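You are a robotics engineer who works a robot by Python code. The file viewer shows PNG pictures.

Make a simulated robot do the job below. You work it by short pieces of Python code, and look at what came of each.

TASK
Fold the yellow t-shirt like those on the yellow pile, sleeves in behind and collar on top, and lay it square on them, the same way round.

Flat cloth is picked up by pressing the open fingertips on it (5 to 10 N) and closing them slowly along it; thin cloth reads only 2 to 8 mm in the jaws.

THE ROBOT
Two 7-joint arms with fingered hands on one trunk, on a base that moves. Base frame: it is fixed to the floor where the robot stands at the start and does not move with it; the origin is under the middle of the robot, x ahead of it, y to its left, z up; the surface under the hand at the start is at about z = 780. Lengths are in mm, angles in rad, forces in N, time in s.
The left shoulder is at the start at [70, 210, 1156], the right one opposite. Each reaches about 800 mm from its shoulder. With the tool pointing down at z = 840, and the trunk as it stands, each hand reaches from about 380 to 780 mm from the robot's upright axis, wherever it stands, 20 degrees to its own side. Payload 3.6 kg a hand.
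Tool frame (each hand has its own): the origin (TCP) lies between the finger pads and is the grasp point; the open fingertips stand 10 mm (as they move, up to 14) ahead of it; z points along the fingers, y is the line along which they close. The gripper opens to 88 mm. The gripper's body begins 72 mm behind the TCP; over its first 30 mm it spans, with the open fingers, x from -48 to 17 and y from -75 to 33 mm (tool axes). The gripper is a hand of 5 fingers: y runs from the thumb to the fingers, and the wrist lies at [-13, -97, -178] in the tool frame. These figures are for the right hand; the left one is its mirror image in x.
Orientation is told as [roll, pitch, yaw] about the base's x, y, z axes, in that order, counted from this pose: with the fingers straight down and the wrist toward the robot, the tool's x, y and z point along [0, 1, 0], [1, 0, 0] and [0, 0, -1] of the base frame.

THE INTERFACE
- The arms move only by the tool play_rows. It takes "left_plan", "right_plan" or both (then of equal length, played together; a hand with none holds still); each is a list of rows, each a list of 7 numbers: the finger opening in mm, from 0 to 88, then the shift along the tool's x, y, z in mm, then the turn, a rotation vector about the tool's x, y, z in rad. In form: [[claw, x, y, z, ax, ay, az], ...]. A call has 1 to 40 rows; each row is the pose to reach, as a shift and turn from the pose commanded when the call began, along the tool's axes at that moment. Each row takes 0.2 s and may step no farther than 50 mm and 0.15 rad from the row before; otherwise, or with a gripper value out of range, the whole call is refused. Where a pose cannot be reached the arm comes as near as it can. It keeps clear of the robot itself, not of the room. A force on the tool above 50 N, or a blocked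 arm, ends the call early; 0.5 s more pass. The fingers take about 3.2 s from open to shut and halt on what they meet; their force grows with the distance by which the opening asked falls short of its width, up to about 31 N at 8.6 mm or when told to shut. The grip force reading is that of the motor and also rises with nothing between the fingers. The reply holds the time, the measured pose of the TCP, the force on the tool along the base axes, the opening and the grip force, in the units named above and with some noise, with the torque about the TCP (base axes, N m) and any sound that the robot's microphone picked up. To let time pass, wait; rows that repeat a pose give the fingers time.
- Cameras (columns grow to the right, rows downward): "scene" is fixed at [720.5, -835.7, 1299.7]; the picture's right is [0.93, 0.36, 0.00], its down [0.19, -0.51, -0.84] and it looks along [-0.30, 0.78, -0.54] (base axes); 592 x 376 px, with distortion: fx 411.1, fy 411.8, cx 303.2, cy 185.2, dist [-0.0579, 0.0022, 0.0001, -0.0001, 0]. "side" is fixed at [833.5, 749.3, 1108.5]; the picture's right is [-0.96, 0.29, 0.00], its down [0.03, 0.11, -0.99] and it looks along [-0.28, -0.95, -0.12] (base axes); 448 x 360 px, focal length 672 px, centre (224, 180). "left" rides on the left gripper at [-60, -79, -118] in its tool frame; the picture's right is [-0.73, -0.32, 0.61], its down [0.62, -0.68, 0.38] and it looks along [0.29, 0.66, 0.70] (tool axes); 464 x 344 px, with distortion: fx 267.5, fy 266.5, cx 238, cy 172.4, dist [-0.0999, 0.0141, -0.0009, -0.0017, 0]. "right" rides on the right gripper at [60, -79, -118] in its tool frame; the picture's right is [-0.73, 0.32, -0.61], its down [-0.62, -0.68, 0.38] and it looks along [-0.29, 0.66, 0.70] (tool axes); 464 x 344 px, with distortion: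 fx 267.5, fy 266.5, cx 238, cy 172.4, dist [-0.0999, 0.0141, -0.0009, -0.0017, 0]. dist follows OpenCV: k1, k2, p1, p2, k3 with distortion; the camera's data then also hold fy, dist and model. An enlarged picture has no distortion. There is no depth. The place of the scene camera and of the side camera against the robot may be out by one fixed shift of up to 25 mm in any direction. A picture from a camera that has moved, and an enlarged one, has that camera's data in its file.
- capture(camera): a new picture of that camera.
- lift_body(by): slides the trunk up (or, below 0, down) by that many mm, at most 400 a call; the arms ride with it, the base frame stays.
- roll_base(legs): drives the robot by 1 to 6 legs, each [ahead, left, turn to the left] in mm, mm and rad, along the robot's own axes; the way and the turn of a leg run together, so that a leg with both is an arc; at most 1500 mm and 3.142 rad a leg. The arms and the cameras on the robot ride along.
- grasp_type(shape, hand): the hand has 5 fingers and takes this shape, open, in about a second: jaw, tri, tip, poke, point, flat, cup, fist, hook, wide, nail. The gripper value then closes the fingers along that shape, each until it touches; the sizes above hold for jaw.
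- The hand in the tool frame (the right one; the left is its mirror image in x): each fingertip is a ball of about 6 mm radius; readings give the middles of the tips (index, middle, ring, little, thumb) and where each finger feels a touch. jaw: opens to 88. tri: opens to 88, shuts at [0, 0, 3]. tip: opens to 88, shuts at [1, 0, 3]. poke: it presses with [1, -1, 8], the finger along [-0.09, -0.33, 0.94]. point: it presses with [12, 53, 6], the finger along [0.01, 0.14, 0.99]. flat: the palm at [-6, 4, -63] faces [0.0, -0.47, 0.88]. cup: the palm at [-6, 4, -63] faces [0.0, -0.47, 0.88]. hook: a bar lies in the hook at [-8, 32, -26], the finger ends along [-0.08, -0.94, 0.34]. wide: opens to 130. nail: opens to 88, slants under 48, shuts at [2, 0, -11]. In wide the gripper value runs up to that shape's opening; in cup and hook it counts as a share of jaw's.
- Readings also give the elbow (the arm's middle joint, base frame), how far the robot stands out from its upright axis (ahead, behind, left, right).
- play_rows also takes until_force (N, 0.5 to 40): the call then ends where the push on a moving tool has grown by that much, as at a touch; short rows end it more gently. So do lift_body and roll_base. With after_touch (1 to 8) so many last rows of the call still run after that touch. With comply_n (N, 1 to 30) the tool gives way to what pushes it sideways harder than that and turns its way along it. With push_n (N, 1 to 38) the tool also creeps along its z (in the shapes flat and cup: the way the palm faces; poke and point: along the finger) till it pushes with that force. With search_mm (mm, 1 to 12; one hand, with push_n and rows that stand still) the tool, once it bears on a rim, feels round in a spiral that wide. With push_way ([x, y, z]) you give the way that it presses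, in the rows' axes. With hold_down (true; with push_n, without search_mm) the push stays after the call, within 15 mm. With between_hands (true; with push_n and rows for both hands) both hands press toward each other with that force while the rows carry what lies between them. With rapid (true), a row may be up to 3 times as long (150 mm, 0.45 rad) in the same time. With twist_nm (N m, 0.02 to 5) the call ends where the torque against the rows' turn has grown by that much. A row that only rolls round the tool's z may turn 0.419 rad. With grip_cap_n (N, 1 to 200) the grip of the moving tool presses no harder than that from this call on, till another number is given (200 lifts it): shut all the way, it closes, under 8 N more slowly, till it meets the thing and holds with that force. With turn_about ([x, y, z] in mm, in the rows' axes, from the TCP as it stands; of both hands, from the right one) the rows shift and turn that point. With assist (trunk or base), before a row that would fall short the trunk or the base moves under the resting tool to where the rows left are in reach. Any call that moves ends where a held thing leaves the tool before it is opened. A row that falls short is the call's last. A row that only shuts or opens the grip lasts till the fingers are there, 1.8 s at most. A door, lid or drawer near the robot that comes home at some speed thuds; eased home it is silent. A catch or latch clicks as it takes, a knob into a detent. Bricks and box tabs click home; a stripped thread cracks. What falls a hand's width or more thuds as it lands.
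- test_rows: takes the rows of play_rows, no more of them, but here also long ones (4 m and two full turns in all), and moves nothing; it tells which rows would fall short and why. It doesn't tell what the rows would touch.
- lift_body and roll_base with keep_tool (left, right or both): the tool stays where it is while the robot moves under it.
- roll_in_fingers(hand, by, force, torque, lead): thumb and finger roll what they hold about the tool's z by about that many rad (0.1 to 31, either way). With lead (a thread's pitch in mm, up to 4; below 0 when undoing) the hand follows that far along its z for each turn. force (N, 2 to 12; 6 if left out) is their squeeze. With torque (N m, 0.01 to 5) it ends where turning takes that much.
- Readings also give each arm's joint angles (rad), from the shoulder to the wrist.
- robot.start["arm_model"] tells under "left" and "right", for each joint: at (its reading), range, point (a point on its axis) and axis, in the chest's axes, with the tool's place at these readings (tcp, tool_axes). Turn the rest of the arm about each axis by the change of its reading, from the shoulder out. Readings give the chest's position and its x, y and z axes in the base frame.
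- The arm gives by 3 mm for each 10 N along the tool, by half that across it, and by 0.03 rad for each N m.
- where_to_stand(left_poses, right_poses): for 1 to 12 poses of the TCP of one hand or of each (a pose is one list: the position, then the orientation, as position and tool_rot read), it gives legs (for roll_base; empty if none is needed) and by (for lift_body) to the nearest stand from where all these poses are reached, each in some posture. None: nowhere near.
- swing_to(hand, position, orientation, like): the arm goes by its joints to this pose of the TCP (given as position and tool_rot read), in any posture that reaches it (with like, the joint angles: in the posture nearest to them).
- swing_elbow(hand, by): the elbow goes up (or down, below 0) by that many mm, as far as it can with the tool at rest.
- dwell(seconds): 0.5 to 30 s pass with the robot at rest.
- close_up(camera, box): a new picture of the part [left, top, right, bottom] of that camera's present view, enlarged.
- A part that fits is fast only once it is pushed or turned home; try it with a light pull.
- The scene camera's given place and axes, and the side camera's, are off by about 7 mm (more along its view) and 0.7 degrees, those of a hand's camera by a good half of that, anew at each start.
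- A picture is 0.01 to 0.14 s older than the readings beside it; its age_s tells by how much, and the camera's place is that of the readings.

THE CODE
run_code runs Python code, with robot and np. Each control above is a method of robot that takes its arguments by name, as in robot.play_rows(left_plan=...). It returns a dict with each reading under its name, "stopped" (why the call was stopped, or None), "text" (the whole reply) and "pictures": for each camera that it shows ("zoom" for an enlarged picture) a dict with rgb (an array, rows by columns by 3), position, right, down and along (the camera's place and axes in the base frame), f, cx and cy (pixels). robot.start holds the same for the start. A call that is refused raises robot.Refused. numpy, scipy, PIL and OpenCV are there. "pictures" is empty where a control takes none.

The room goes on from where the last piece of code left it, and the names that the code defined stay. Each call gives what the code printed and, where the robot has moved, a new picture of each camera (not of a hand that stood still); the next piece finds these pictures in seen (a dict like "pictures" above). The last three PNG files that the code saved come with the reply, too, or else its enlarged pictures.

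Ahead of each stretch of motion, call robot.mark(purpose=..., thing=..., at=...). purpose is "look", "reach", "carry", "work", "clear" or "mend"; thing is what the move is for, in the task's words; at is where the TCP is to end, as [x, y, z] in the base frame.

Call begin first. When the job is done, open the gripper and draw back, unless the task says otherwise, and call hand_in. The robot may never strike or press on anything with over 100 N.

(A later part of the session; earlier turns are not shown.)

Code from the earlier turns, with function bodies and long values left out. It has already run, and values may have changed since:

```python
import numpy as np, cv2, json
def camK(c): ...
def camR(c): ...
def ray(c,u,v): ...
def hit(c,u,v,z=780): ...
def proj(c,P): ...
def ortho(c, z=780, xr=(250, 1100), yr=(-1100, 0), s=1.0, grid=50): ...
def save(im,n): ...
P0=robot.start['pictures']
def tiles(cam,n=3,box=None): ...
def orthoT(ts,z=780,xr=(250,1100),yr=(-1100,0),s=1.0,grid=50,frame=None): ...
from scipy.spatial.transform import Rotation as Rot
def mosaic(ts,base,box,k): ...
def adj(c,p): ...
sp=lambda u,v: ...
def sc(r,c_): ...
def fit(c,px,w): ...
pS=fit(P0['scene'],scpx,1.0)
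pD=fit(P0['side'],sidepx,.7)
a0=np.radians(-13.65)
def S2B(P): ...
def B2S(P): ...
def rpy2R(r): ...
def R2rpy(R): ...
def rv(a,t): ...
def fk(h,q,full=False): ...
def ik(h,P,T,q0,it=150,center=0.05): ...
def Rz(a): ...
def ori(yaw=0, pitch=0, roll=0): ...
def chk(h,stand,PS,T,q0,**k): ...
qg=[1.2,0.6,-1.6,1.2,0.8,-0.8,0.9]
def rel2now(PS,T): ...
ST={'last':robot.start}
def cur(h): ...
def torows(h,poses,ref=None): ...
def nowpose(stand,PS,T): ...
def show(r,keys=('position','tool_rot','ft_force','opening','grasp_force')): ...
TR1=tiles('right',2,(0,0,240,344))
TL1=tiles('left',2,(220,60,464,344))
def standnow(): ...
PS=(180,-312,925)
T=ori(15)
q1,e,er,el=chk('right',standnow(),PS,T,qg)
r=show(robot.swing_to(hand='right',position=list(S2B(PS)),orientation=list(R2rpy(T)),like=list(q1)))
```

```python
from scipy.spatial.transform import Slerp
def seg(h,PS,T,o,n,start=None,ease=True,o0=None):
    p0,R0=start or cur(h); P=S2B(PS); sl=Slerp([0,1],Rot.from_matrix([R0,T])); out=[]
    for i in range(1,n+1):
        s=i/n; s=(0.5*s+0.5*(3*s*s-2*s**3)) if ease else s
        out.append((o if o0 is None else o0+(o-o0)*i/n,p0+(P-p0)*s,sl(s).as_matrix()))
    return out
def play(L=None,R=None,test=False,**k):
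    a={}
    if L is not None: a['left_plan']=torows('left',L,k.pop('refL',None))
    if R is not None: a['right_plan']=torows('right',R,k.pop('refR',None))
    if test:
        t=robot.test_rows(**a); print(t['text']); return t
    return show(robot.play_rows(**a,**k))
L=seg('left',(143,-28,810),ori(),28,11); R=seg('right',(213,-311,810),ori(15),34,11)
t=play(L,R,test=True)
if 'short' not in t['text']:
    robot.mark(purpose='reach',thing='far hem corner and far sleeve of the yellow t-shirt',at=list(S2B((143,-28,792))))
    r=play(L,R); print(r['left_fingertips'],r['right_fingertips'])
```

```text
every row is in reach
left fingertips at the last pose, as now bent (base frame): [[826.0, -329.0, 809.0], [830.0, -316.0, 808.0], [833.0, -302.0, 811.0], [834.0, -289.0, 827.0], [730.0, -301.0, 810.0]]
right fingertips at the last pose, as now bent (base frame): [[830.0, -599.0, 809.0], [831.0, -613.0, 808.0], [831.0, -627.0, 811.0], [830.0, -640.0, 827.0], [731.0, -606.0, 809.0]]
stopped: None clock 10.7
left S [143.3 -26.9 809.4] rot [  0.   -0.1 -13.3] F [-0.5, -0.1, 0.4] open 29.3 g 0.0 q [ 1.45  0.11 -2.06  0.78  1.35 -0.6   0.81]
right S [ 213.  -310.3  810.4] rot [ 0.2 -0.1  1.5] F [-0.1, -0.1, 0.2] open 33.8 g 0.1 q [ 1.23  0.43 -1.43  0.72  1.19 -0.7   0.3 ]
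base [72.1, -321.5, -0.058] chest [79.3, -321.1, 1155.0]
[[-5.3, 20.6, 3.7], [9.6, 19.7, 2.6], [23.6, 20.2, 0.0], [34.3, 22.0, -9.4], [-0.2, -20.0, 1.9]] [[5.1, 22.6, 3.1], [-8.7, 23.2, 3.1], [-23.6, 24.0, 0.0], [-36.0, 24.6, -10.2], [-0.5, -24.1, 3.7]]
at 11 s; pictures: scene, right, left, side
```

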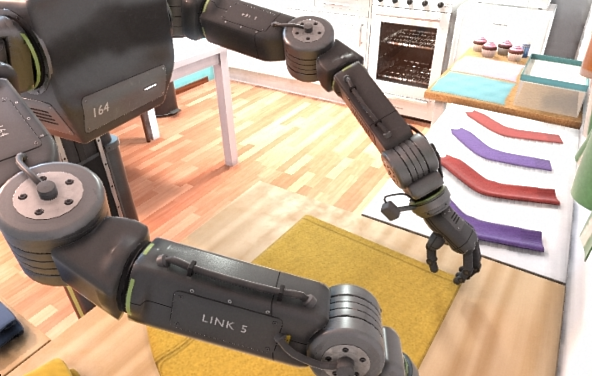

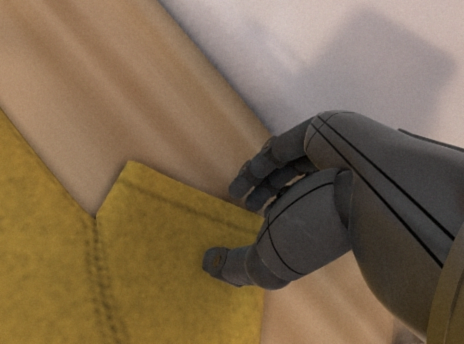

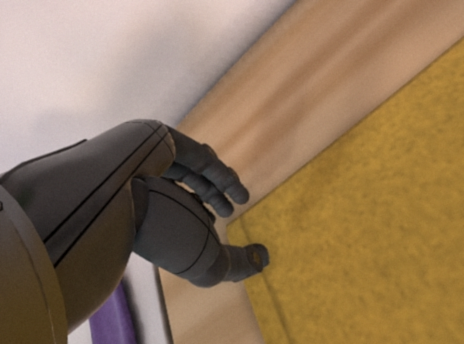

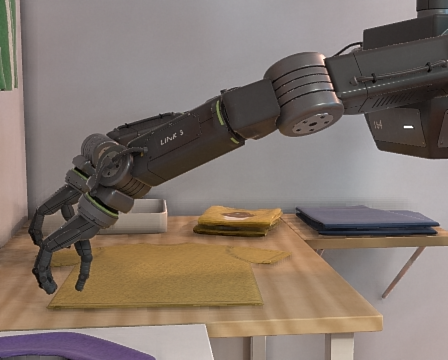

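```python
def tipsS(h):
    p,R=cur(h); return np.array([B2S(p+R@np.array(t)) for t in ST['last'][h+'_fingertips']])
def handview(h,z,xr,yr,s=4,box=None,grid=20):
    ts=tiles(h,2,box)
    im=orthoT(ts,z,xr=xr,yr=yr,s=s,frame=S2B,grid=grid)
    for t in tipsS(h): cv2.circle(im,(int((yr[1]-t[1])*s),int((xr[1]-t[0])*s)),int(6*s),(255,0,0),1)
    return im
save(handview('left',784,(60,220),(-150,50)),'a.png')
save(handview('right',784,(130,290),(-400,-200)),'b.png')
print(tipsS('left'),tipsS('right'))
save(robot.close_up(camera='side',box=[20,240,120,320])['pictures']['zoom']['rgb'],'c.png')
```

```text
[[163.95 -32.11 805.74]
 [162.95 -17.22 806.84]
 [163.36  -3.22 809.44]
 [165.07   7.49 818.84]
 [123.31 -27.27 807.46]] [[ 233.53 -299.45  807.37]
 [ 237.71 -312.61  807.31]
 [ 242.37 -326.8   810.35]
 [ 246.18 -338.66  820.51]
 [ 189.91 -317.05  806.65]]
at 11 s; pictures: a.png, b.png, c.png
```

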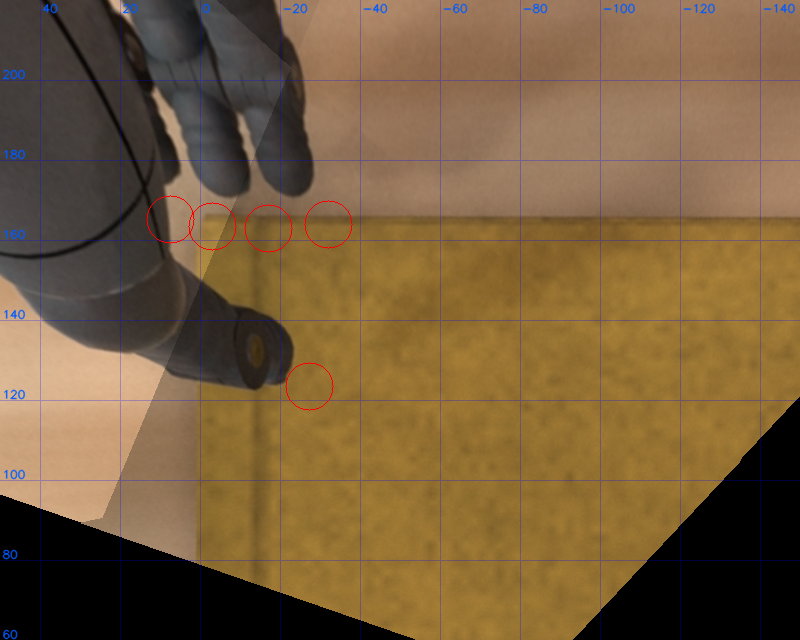

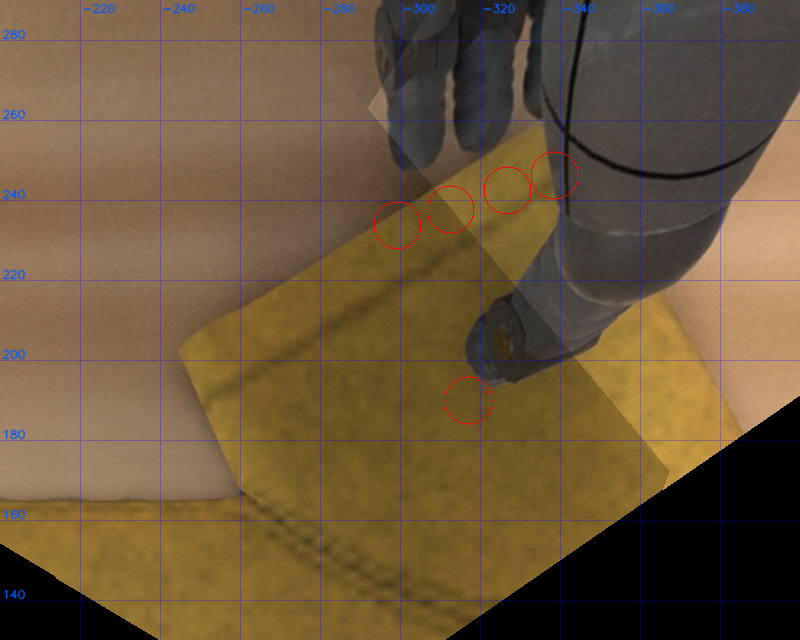

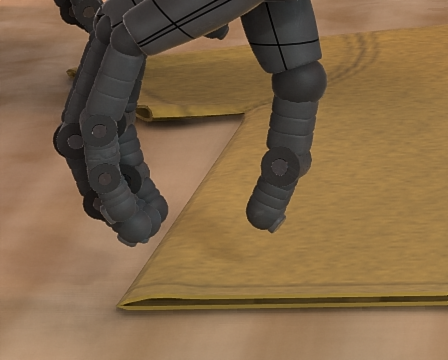

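```python
robot.mark(purpose='reach',thing='far hem corner and far sleeve of the yellow t-shirt',at=list(S2B((143,-28,791))))
Lr=[[28,-1,0,z,0,0,0] for z in (6,10,11,11)]
Rr=[[34,0,1,z,0,0,0] for z in (6,11,12,12)]
r=show(robot.play_rows(left_plan=Lr,right_plan=Rr,push_n=6)); print(r['text'])
z=robot.close_up(camera='side',box=[20,240,120,320])
```

```text
stopped: None clock 12.0
left S [143.4 -28.3 791.6] rot [  0.    0.  -13.8] F [-0.1, -0.5, 1.1] open 29.3 g 0.1 q [ 1.4   0.08 -2.04  0.69  1.37 -0.58  0.75]
right S [ 214.2 -309.9  790.3] rot [ 0.3 -0.2  1.4] F [0.8, -0.1, 2.8] open 33.8 g 0.0 q [ 1.2   0.38 -1.41  0.61  1.22 -0.66  0.23]
base [72.1, -321.5, -0.058] chest [78.8, -320.8, 1155.1]
clock: 12.0
left_position: [780.4, -314.3, 791.6]
left_tool_rot: [0.0, 0.0, -0.241]
left_ft_force: [-0.1, -0.5, 1.1]
left_torque: [0.04, 0.05, 0.05]
left_opening: 29.3
left_grasp_force: 0.1
left_shape: jaw
left_fingertips: [[-5.3, 20.6, 3.7], [9.6, 19.7, 2.6], [23.6, 20.2, 0.0], [34.3, 22.0, -9.4], [-0.2, -20.0, 1.9]]
left_joint angles: [1.395, 0.079, -2.039, 0.695, 1.367, -0.578, 0.747]
left_elbow: [458.0, -136.0, 1089.0]
right_position: [782.7, -604.7, 790.3]
right_tool_rot: [0.005, -0.003, 0.024]
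right_ft_force: [0.8, -0.1, 2.8]
right_torque: [0.03, 0.05, 0.03]
right_opening: 33.8
right_grasp_force: 0.0
right_shape: jaw
right_fingertips: [[5.1, 22.6, 3.1], [-8.7, 23.2, 3.1], [-23.6, 24.0, 0.0], [-36.0, 24.6, -10.2], [-0.5, -24.1, 3.7]]
right_joint angles: [1.203, 0.379, -1.41, 0.613, 1.216, -0.661, 0.227]
right_elbow: [402.0, -639.0, 1053.0]
left joints allow a turn about the tool's z of: [0.175, -0.524]
right joints allow a turn about the tool's z of: [0.698, 0.0]
trunk travel left (down, up): [-691.0, 249.0]
robot x, y, heading: [72.1, -321.5, -0.058]
stands out: [780.0, 270.0, 290.0, 360.0]
chest position: [78.8, -320.8, 1155.1]
chest axes: [[0.9979, -0.0648, -0.0035], [0.0648, 0.9979, 0.0004], [0.0034, -0.0007, 1.0]]
at 12 s; pictures: scene, right, left, side, 072_zoom.png
```

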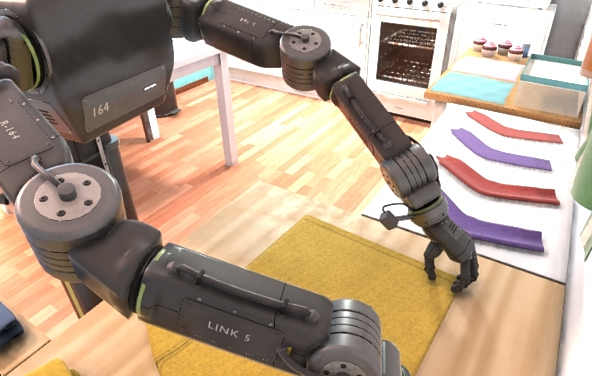

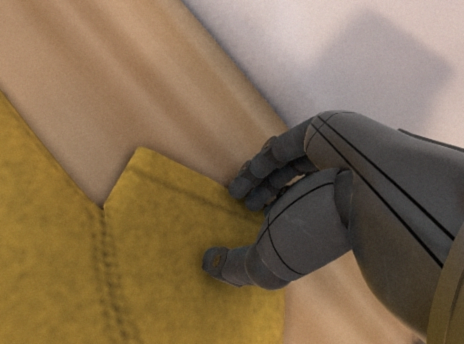

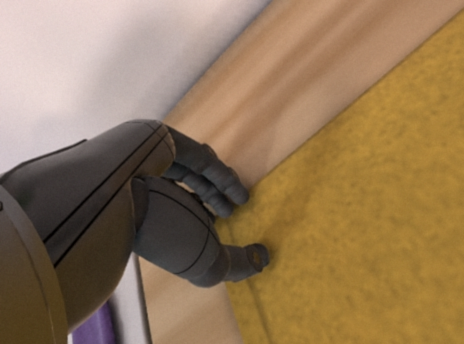

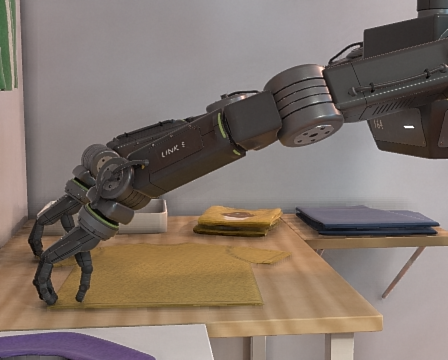

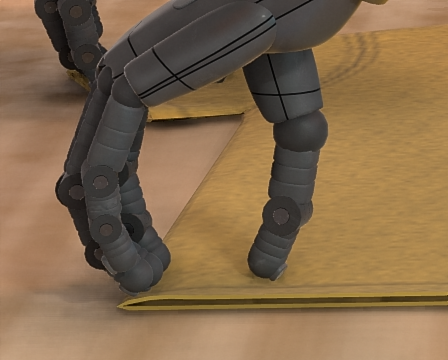

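```python
robot.mark(purpose='work',thing='far hem corner and far sleeve of the yellow t-shirt',at=list(S2B((133,-28,790))))
def pinchrows(o0,sgn,hold=3,n=6,stop=6):
    rows=[[o0,0,0,0,0,0,0]]*hold
    for i in range(1,n+1):
        o=o0*(1-i/n); rows=rows+[[o,0,sgn*(o0-max(o,stop))/2,0,0,0,0]]
    return rows+[rows[-1]]
r=show(robot.play_rows(left_plan=pinchrows(28,-1),right_plan=pinchrows(34,-1),push_n=6.5)); print(r['text'])
z=robot.close_up(camera='side',box=[20,240,120,320])
z=robot.close_up(camera='left',box=[160,150,320,300])
z=robot.close_up(camera='right',box=[120,130,320,300])
```

```text
stopped: None clock 15.1
left S [132.5 -28.2 790.1] rot [  0.   -0.3 -13.8] F [1.5, -1.3, 6.7] open 9.4 g 31.3 q [ 1.42  0.12 -2.07  0.8   1.29 -0.57  0.86]
right S [ 200.5 -312.9  789.8] rot [ 0.3 -0.6  1.4] F [2.4, 0.1, 9.7] open 5.3 g 30.6 q [ 1.19  0.46 -1.44  0.78  1.14 -0.67  0.36]
base [72.1, -321.6, -0.058] chest [77.0, -320.5, 1155.1]
clock: 15.1
left_position: [769.8, -311.7, 790.1]
left_tool_rot: [0.0, -0.005, -0.241]
left_ft_force: [1.5, -1.3, 6.7]
left_mean force: [1.48, -0.98, 6.56]
left_torque: [-0.05, -0.01, -0.04]
left_opening: 9.4
left_grasp_force: 31.3
left_shape: jaw
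left_fingertips: [[-1.5, 12.0, 3.0], [9.3, 10.9, 2.1], [23.2, 7.5, -0.6], [35.7, 8.1, -10.3], [-1.3, 1.1, -2.0]]
left_joint angles: [1.417, 0.12, -2.068, 0.801, 1.286, -0.571, 0.864]
left_elbow: [460.0, -123.0, 1094.0]
right_position: [768.7, -604.4, 789.8]
right_tool_rot: [0.005, -0.01, 0.024]
right_ft_force: [2.4, 0.1, 9.7]
right_mean force: [1.93, -0.51, 8.36]
right_torque: [0.06, -0.08, -0.01]
right_opening: 5.3
right_grasp_force: 30.6
right_shape: jaw
right_fingertips: [[3.9, 11.2, 2.7], [-9.9, 3.8, 1.3], [-23.2, 4.0, 0.5], [-36.2, 6.2, -9.3], [0.5, 2.6, -1.7]]
right_joint angles: [1.187, 0.463, -1.435, 0.775, 1.136, -0.667, 0.358]
right_elbow: [391.0, -663.0, 1051.0]
left joints allow a turn about the tool's z of: [0.175, -0.698]
right joints allow a turn about the tool's z of: [0.873, -0.175]
trunk travel left (down, up): [-691.0, 249.0]
robot x, y, heading: [72.1, -321.6, -0.058]
stands out: [750.0, 270.0, 300.0, 380.0]
chest position: [77.0, -320.5, 1155.1]
chest axes: [[0.9979, -0.0648, -0.0018], [0.0648, 0.9979, 0.0003], [0.0018, -0.0004, 1.0]]
at 15 s; pictures: scene, right, left, side, 075_zoom.png, 076_zoom.png, 077_zoom.png
```

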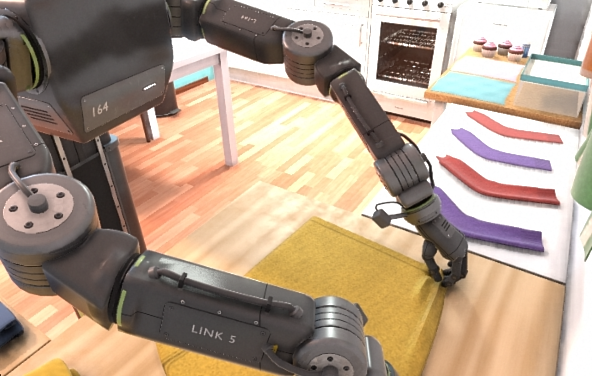

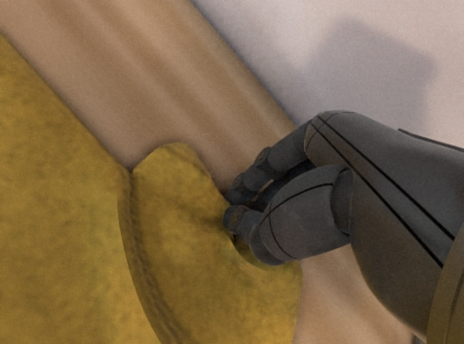

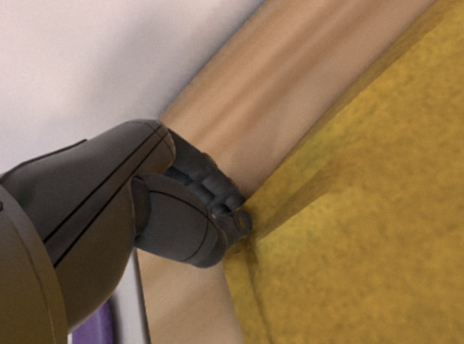

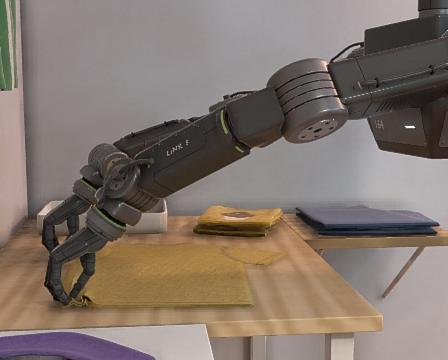

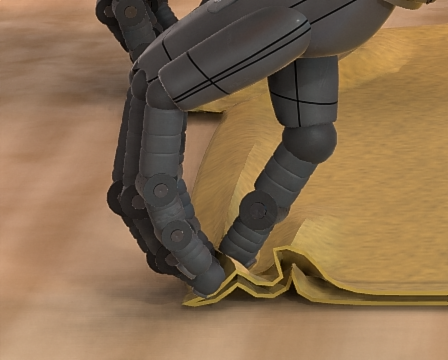

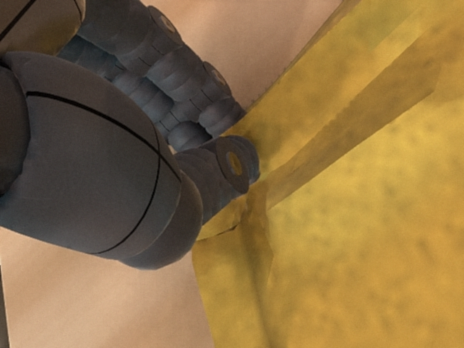

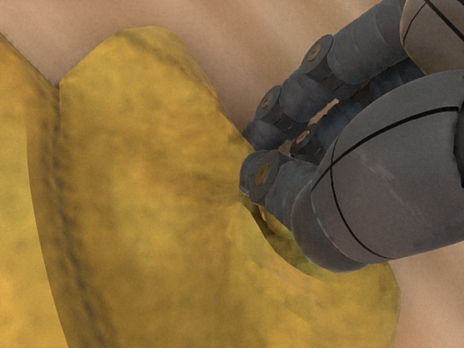

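```python
def sideT(box=(0,200,320,340),n=3): return [adj(t,pD) for t in tiles('side',n,box)]
def sceneT(box=(0,160,592,376),n=2): return [adj(t,pS) for t in tiles('scene',n,box)]
cside=adj(P0['side'],pD)
def look(z=785,box=(20,210,320,330),k=4.4,xr=(-300,300),yr=(-500,60)):
    global lastSide,lastScene
    lastSide=sideT(box); lastScene=sceneT()
    save(mosaic(lastSide,cside,box,k),'a.png')
    save(np.hstack([orthoT(lastSide,z,xr=xr,yr=yr,s=1.3,frame=S2B),orthoT(lastScene,z,xr=xr,yr=yr,s=1.3,frame=S2B)]),'b.png')
look()
print(tipsS('left'),tipsS('right'))
```

```text
[[144.51 -29.76 787.16]
 [143.44 -18.96 788.05]
 [140.06  -5.05 790.74]
 [140.65   7.45 800.44]
 [133.59 -29.53 792.11]] [[ 210.34 -306.23  787.23]
 [ 206.76 -321.49  788.49]
 [ 210.39 -334.29  789.22]
 [ 215.81 -346.34  798.98]
 [ 202.88 -311.78  791.53]]
at 15 s; pictures: a.png, b.png
```

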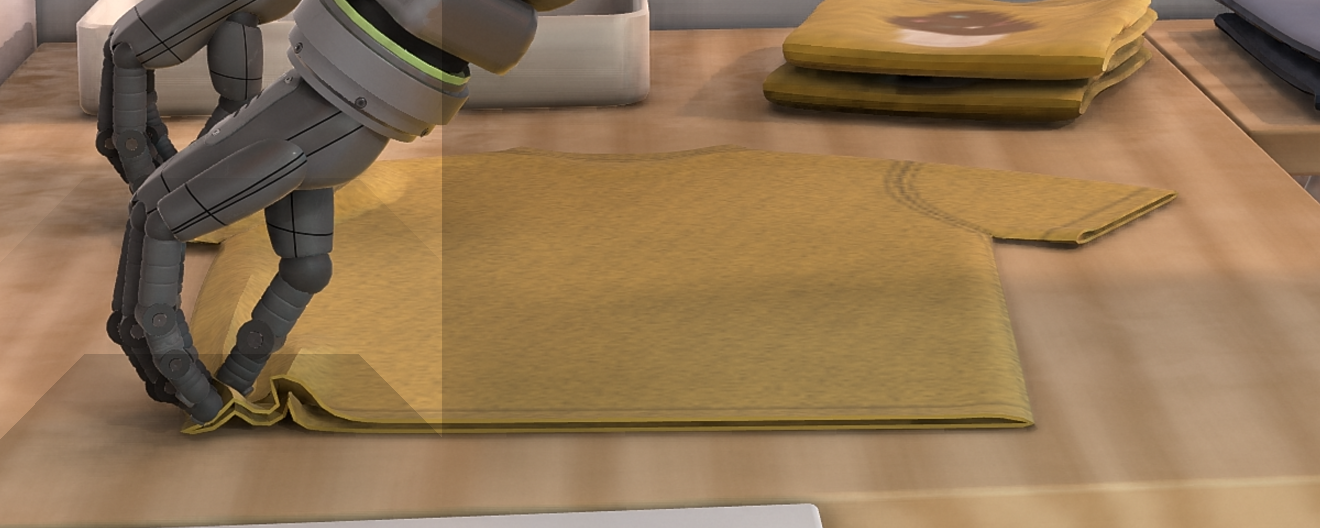

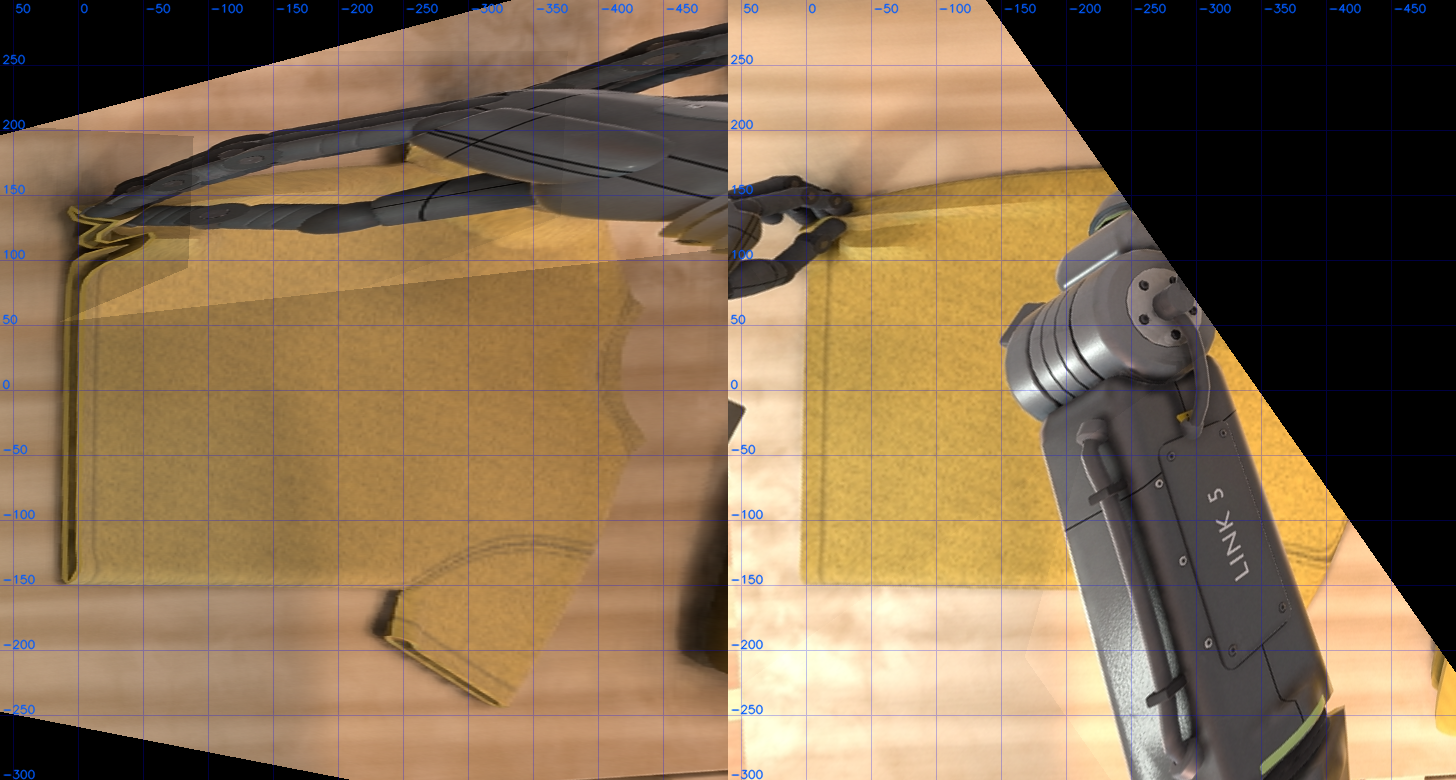

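```python
PIN=np.array([0,6,2.])
def pinS(h):
    p,R=cur(h); return B2S(p+R@PIN)
def pose(o,PS,T): return (o,S2B(PS)-T@PIN,T)
print(pinS('left'),pinS('right'))
def arc(h,u1,z1,H,yaw0,yaw1,p0,p1,n,v1=None,o=0):
    u0,v0,z0=pinS(h); v1=v0 if v1 is None else v1; out=[]
    for i in range(1,n+1):
        s=i/n; th=np.pi*s
        out.append(pose(o,((u0+u1)/2+(u0-u1)/2*np.cos(th),v0+(v1-v0)*s,z0+(z1-z0)*s+H*np.sin(th)),ori(yaw0+(yaw1-yaw0)*s,p0+(p1-p0)*s)))
    return out
LA=arc('left',55,808,36,0,0,0,30,16); RA=arc('right',-8,810,88,15,-12,0,30,16)
t=play(LA,RA,test=True)
robot.mark(purpose='work',thing='far side and sleeve of the yellow t-shirt',at=list(LA[-1][1]))
r=play(LA[:10],RA[:10]); look()
```

```text
[138.51 -28.24 788.13] [ 206.32 -311.35  787.86]
every row is in reach
left fingertips at the last pose, as now bent (base frame): [[698.0, -296.0, 808.0], [699.0, -285.0, 808.0], [698.0, -270.0, 808.0], [697.0, -257.0, 817.0], [686.0, -292.0, 807.0]]
right fingertips at the last pose, as now bent (base frame): [[573.0, -552.0, 808.0], [561.0, -563.0, 807.0], [552.0, -573.0, 808.0], [544.0, -584.0, 817.0], [562.0, -550.0, 809.0]]
stopped: None clock 18.8
left S [ 73.1 -28.  831.1] rot [ -0.1 -18.2 -13.3] F [-0.1, 0.6, -2.4] open 2.9 g 31.2 q [ 1.44  0.46 -1.98  1.54  0.29 -0.83  1.69]
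right S [  51.6 -311.4  880.4] rot [ -0.4 -18.4 -15.4] F [0.6, -0.4, -0.1] open 0.0 g 31.0 q [ 1.08  0.92 -1.43  2.01  0.22 -1.29  1.5 ]
base [72.1, -321.5, -0.058] chest [78.4, -320.9, 1156.7]
at 19 s; pictures: scene, right, left, side, a.png, b.png
```

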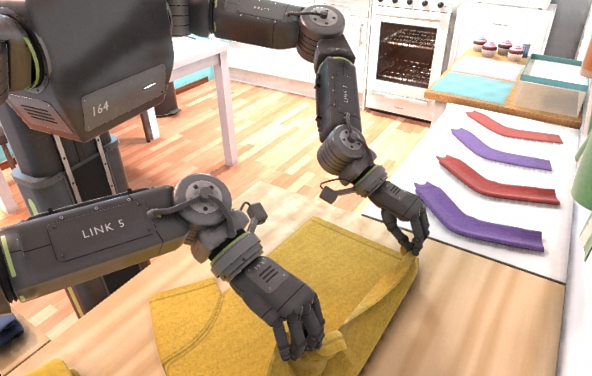

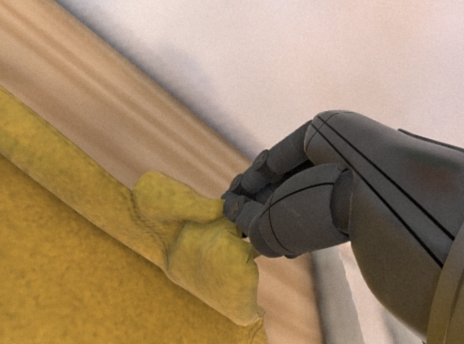

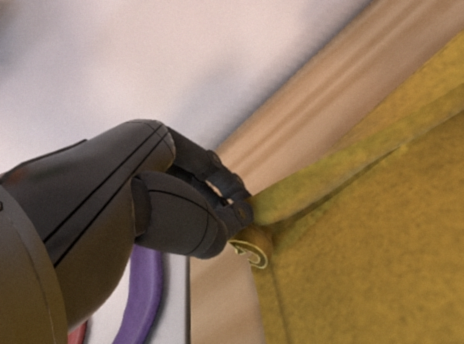

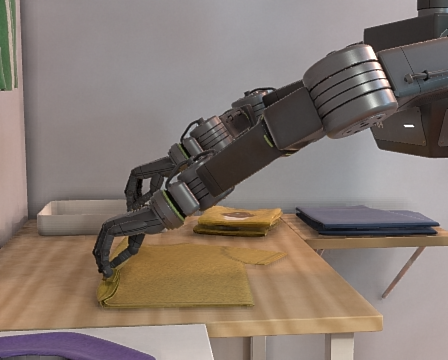

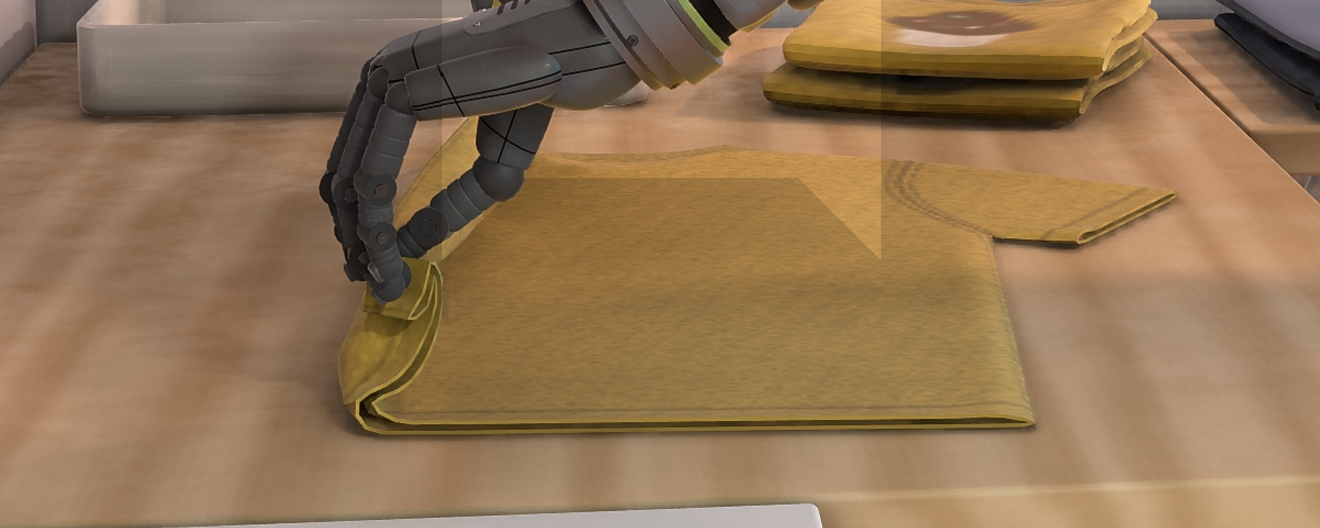

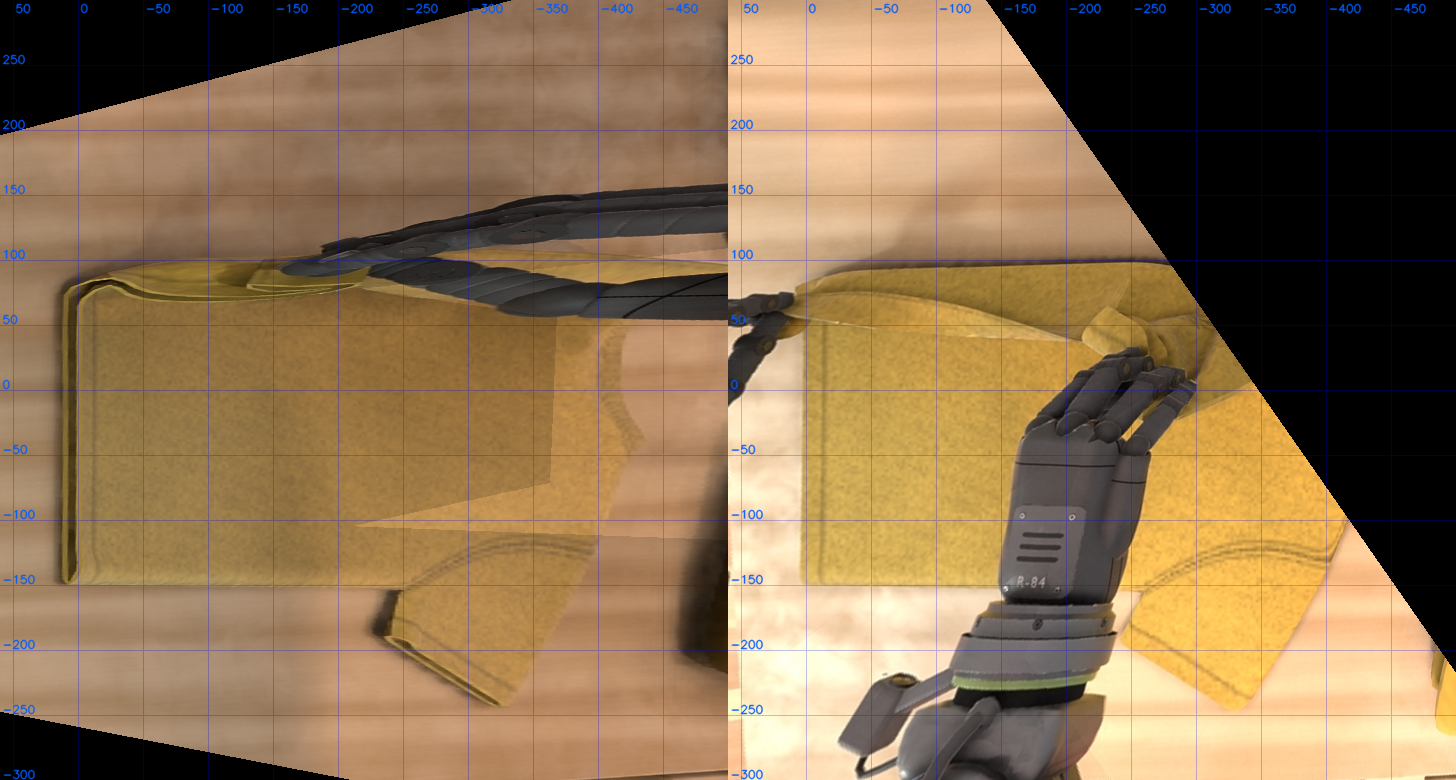

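```python
r=play(LA[10:],RA[10:]); look()
save(robot.close_up(camera='side',box=[70,250,150,314])['pictures']['zoom']['rgb'],'c.png')
```

```text
stopped: None clock 22.9
left S [ 48.1 -27.7 806.9] rot [  0.  -30.2 -13.8] F [-0.6, 0.9, -1.8] open 2.9 g 31.2 q [ 1.28  0.52 -1.97  1.63 -0.18 -0.96  1.93]
right S [ -13.9 -309.4  808.2] rot [ -0.3 -30.  -25.5] F [0.5, 0.2, 0.5] open 0.0 g 31.2 q [-0.06  0.26 -0.41  2.04 -0.7  -1.12  0.96]
base [72.1, -321.5, -0.058] chest [77.5, -320.2, 1154.9]
at 23 s; pictures: scene, right, left, side, a.png, b.png, c.png
```

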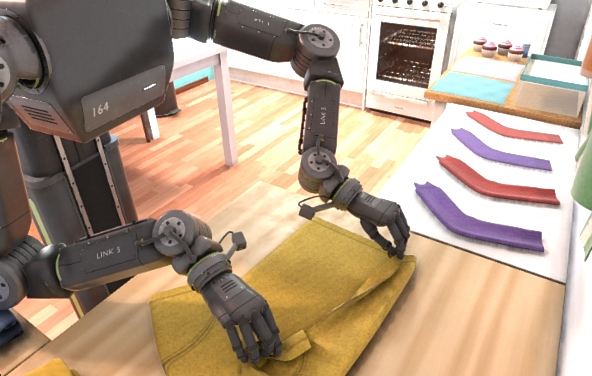

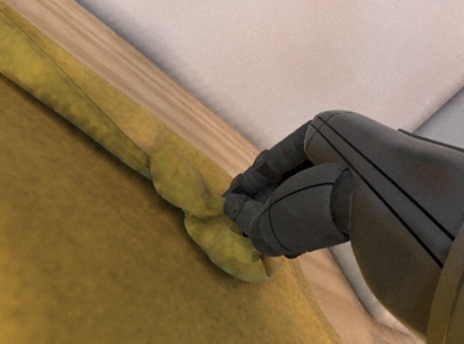

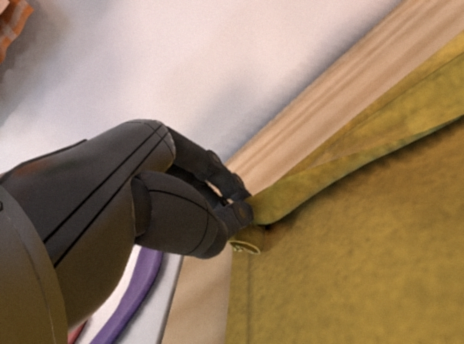

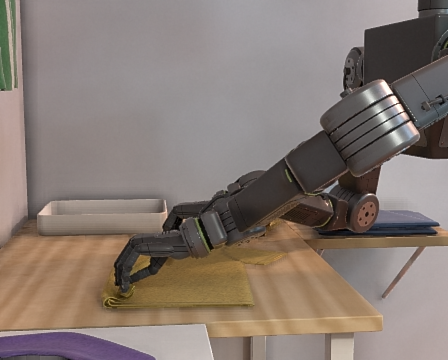

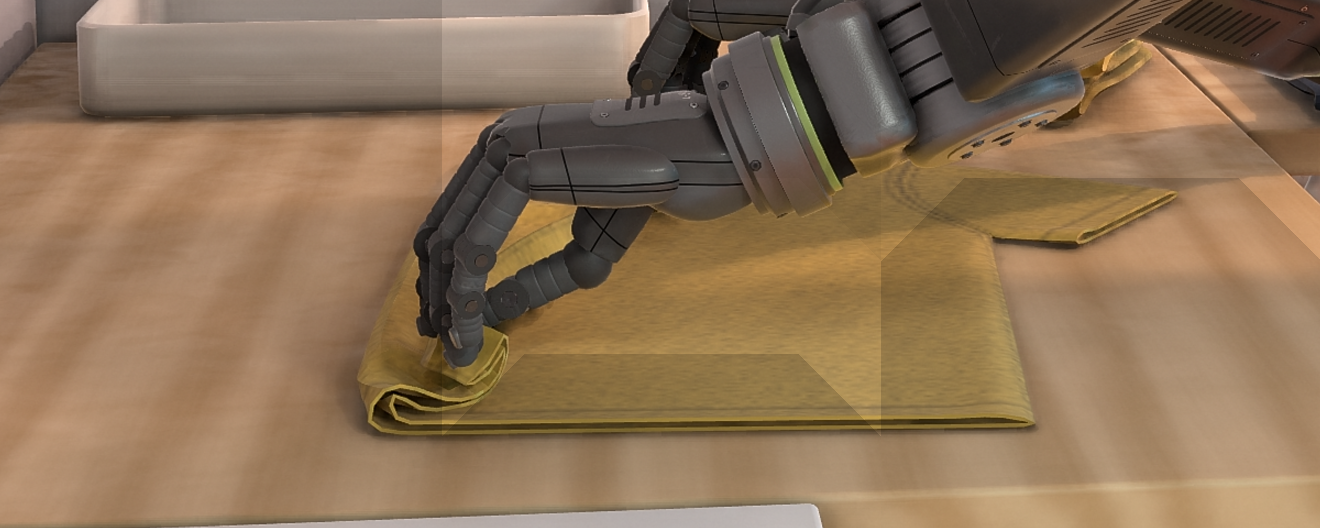

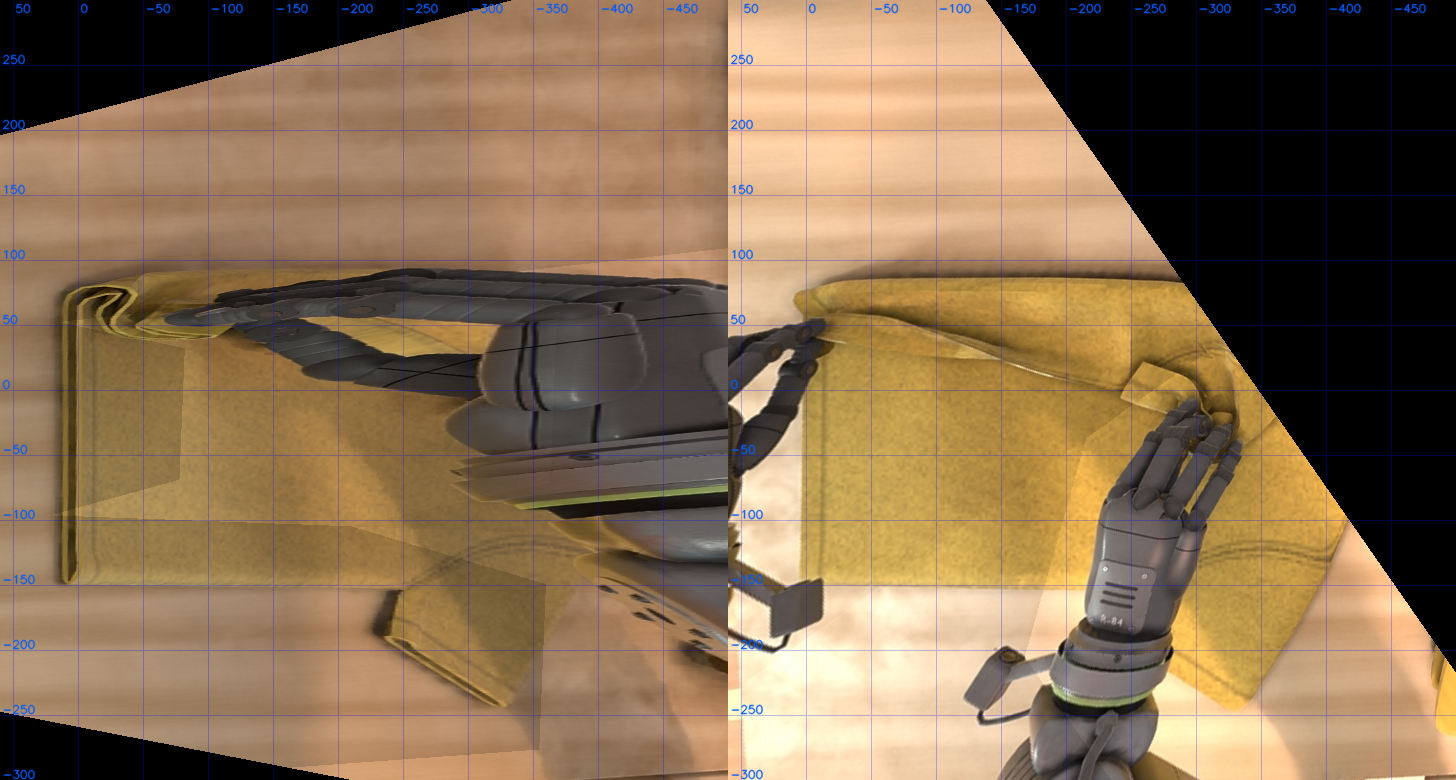

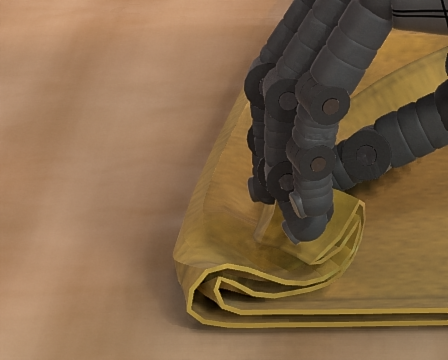

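```python
print(B2S(ST['last']['right_elbow']),B2S(ST['last']['left_elbow']))
print(r['text'])
z=robot.close_up(camera='side',box=[240,150,448,317])
z=robot.close_up(camera='scene',box=[0,220,200,376])
z=robot.close_up(camera='scene',box=[220,240,440,376])
```

```text
[-415.12 -458.93  854.  ] [-270.55  191.56 1063.  ]
clock: 22.9
left_position: [687.9, -291.3, 806.9]
left_tool_rot: [0.0, -0.527, -0.241]
left_ft_force: [-0.6, 0.9, -1.8]
left_torque: [-0.15, -0.21, -0.07]
left_opening: 2.9
left_grasp_force: 31.2
left_shape: jaw
left_fingertips: [[-6.0, 14.2, 4.4], [7.8, 1.3, 0.6], [22.9, 2.5, -0.4], [36.2, 5.1, -9.2], [-3.8, 6.1, -1.5]]
left_joint angles: [1.276, 0.518, -1.967, 1.63, -0.176, -0.962, 1.929]
left_elbow: [430.0, -3.0, 1063.0]
right_position: [561.2, -550.4, 808.2]
right_tool_rot: [-0.005, -0.524, -0.445]
right_ft_force: [0.5, 0.2, 0.5]
right_torque: [0.05, 0.11, -0.08]
right_opening: 0.0
right_grasp_force: 31.2
right_shape: jaw
right_fingertips: [[6.1, 13.5, 4.0], [-6.4, 0.0, 1.1], [-23.3, 0.5, -0.2], [-35.7, 0.9, -10.8], [5.0, 6.7, -2.6]]
right_joint angles: [-0.059, 0.255, -0.408, 2.042, -0.696, -1.117, 0.96]
right_elbow: [136.0, -601.0, 854.0]
left joints allow a turn about the tool's z of: [5.76, -0.698]
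right joints allow a turn about the tool's z of: [0.698, -4.712]
trunk travel left (down, up): [-691.0, 249.0]
robot x, y, heading: [72.1, -321.5, -0.058]
stands out: [640.0, 270.0, 410.0, 340.0]
chest position: [77.5, -320.2, 1154.9]
chest axes: [[0.9979, -0.0648, -0.0023], [0.0648, 0.9979, 0.0], [0.0023, -0.0001, 1.0]]
at 23 s; pictures: 124_zoom.png, 125_zoom.png, 126_zoom.png
```

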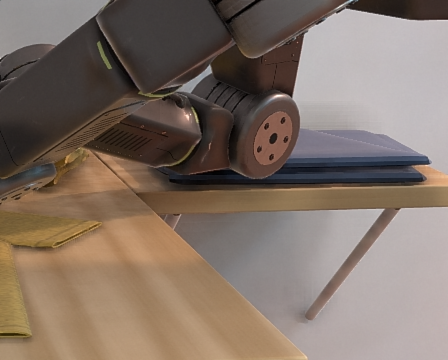

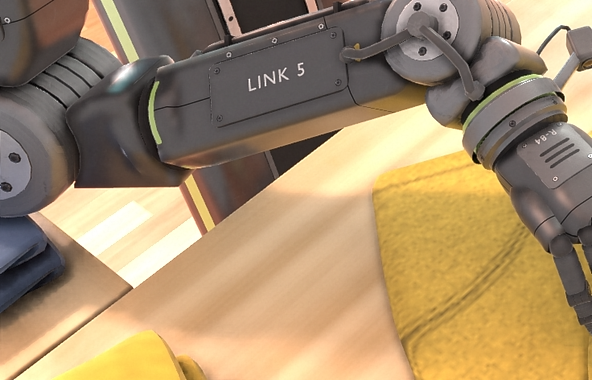

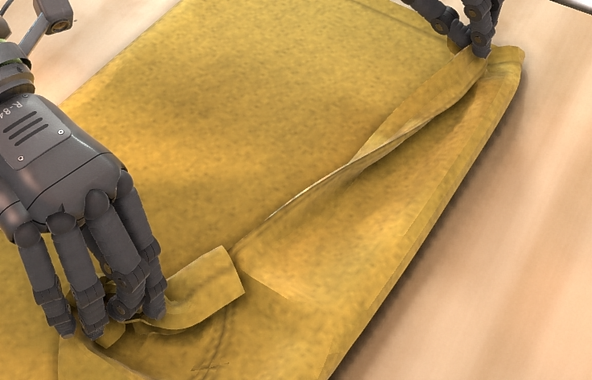

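```python
robot.mark(purpose='clear',thing='right elbow away from the shelf',at=list(ST['last']['right_position']))
r=show(robot.swing_elbow(hand='right',by=150)); print(B2S(r['right_elbow']))
z=robot.close_up(camera='side',box=[240,150,448,317])
```

```text
stopped: None clock 24.3
left S [ 48.1 -27.9 807.1] rot [  0.1 -30.2 -13.8] F [-0.3, 1.3, -2.1] open 2.9 g 31.4 q [ 1.28  0.52 -1.97  1.63 -0.18 -0.96  1.93]
right S [ -13.5 -310.5  807.8] rot [  0.2 -29.9 -25.7] F [0.2, 0.5, 0.2] open 0.0 g 31.1 q [ 0.27  0.65 -0.89  2.04 -0.53 -1.41  1.41]
base [72.1, -321.5, -0.058] chest [77.6, -320.5, 1155.5]
[-322.82 -546.62  912.  ]
at 24 s; pictures: scene, side, 128_zoom.png
```

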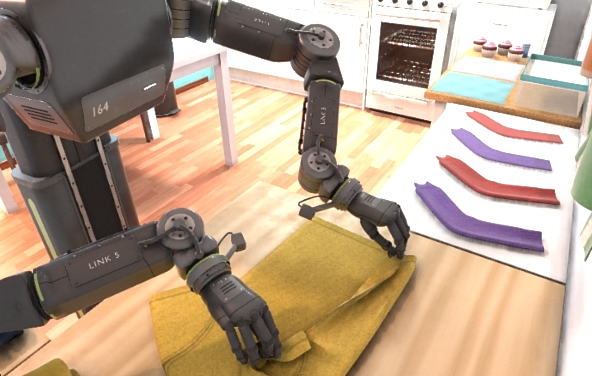

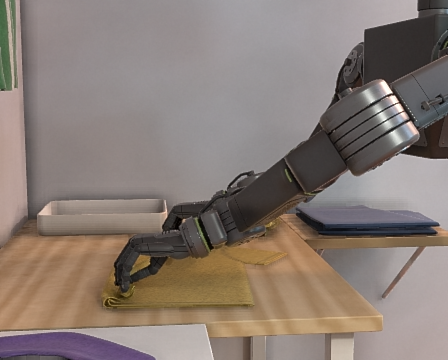

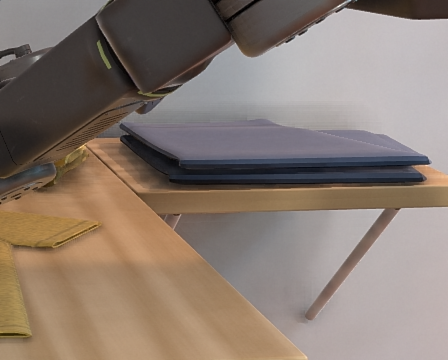

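```python
print(pinS('left'),pinS('right'))
L=[pose(7,(55,-28,808),ori(0,29)),pose(14,(54,-28,809),ori(0,26)),pose(20,(46,-28,808),ori(0,21)),pose(26,(35,-28,806),ori(0,15)),pose(28,(22,-28,806),ori(0,10)),pose(28,(10,-28,814),ori(0,7)),pose(28,(2,-28,830),ori(0,5))]
R=[pose(7,(-8,-311,810),ori(-11,29)),pose(14,(-9,-311,811),ori(-8,26)),pose(20,(-17,-311,810),ori(-3,22)),pose(26,(-29,-311,808),ori(3,18)),pose(30,(-42,-311,808),ori(9,15)),pose(30,(-54,-311,816),ori(15,13)),pose(30,(-60,-311,832),ori(20,12))]
q=np.array(ST['last']['right_joint angles'])
for o,P,T in R:
    q,e,er,el=chk('right',standnow(),B2S(P),T,q,center=0.0); print(q,round(e,1),el.round())
t=play(L,R,test=True)
```

```text
[ 54.24 -27.96 808.39] [  -7.45 -311.75  809.06]
[ 0.27  0.66 -0.88  2.04 -0.5  -1.39  1.39] 0.0 [-321. -548.  915.]
[ 0.28  0.7  -0.86  2.07 -0.4  -1.36  1.35] 0.0 [-319. -558.  923.]
[ 0.28  0.77 -0.85  2.11 -0.26 -1.3   1.3 ] 0.0 [-318. -573.  935.]
[ 0.29  0.84 -0.85  2.16 -0.13 -1.23  1.23] 0.0 [-318. -590.  950.]
[ 0.29  0.91 -0.85  2.19 -0.01 -1.16  1.17] 0.0 [-319. -606.  966.]
[ 0.31  0.98 -0.86  2.24  0.1  -1.09  1.1 ] 0.0 [-318. -620.  984.]
[ 0.35  1.05 -0.85  2.28  0.21 -1.05  1.03] 0.0 [-316. -632. 1002.]
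every row is in reach
left fingertips at the last pose, as now bent (base frame): [[650.0, -289.0, 828.0], [641.0, -272.0, 830.0], [646.0, -258.0, 831.0], [650.0, -246.0, 842.0], [641.0, -285.0, 834.0]]
right fingertips at the last pose, as now bent (base frame): [[522.0, -534.0, 831.0], [510.0, -548.0, 832.0], [512.0, -564.0, 833.0], [512.0, -577.0, 843.0], [515.0, -536.0, 837.0]]
at 24 s; pictures: scene, side
```

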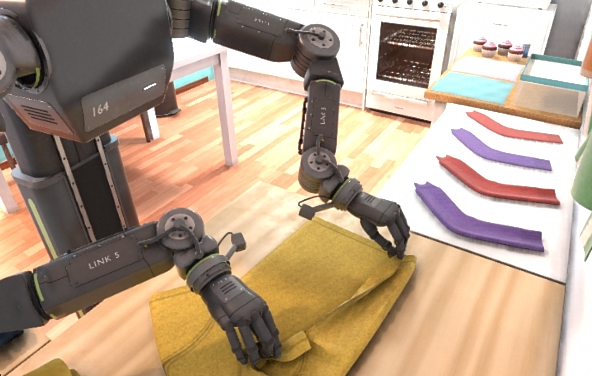

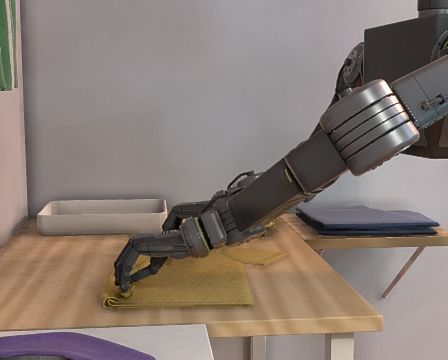

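```python
R=[pose(7,(-8,-311,810),ori(-11,29)),pose(14,(-9,-311,811),ori(-8,26)),pose(20,(-17,-311,810),ori(-4,22)),pose(26,(-29,-311,808),ori(1,18)),pose(30,(-42,-311,808),ori(5,15)),pose(30,(-54,-311,816),ori(8,13)),pose(30,(-60,-311,832),ori(10,12))]
robot.mark(purpose='clear',thing='far flap of the yellow t-shirt',at=list(L[-1][1]))
r=play(L,R); print(B2S(r['right_elbow'])); look()
```

```text
stopped: None clock 26.3
left S [ -4.3 -28.2 830.9] rot [  0.   -5.  -13.5] F [0.4, 0.6, -0.6] open 28.3 g 0.0 q [ 1.55  0.55 -2.05  1.79  0.58 -0.92  1.58]
right S [ -65.9 -312.2  832.9] rot [ -0.3 -12.   -3.8] F [0.0, -0.2, -0.6] open 30.0 g 0.1 q [ 0.19  0.85 -0.66  2.31  0.08 -1.29  1.  ]
base [72.1, -321.5, -0.058] chest [77.7, -320.9, 1155.0]
[-335.55 -600.14  948.  ]
at 26 s; pictures: scene, right, left, side, a.png, b.png
```

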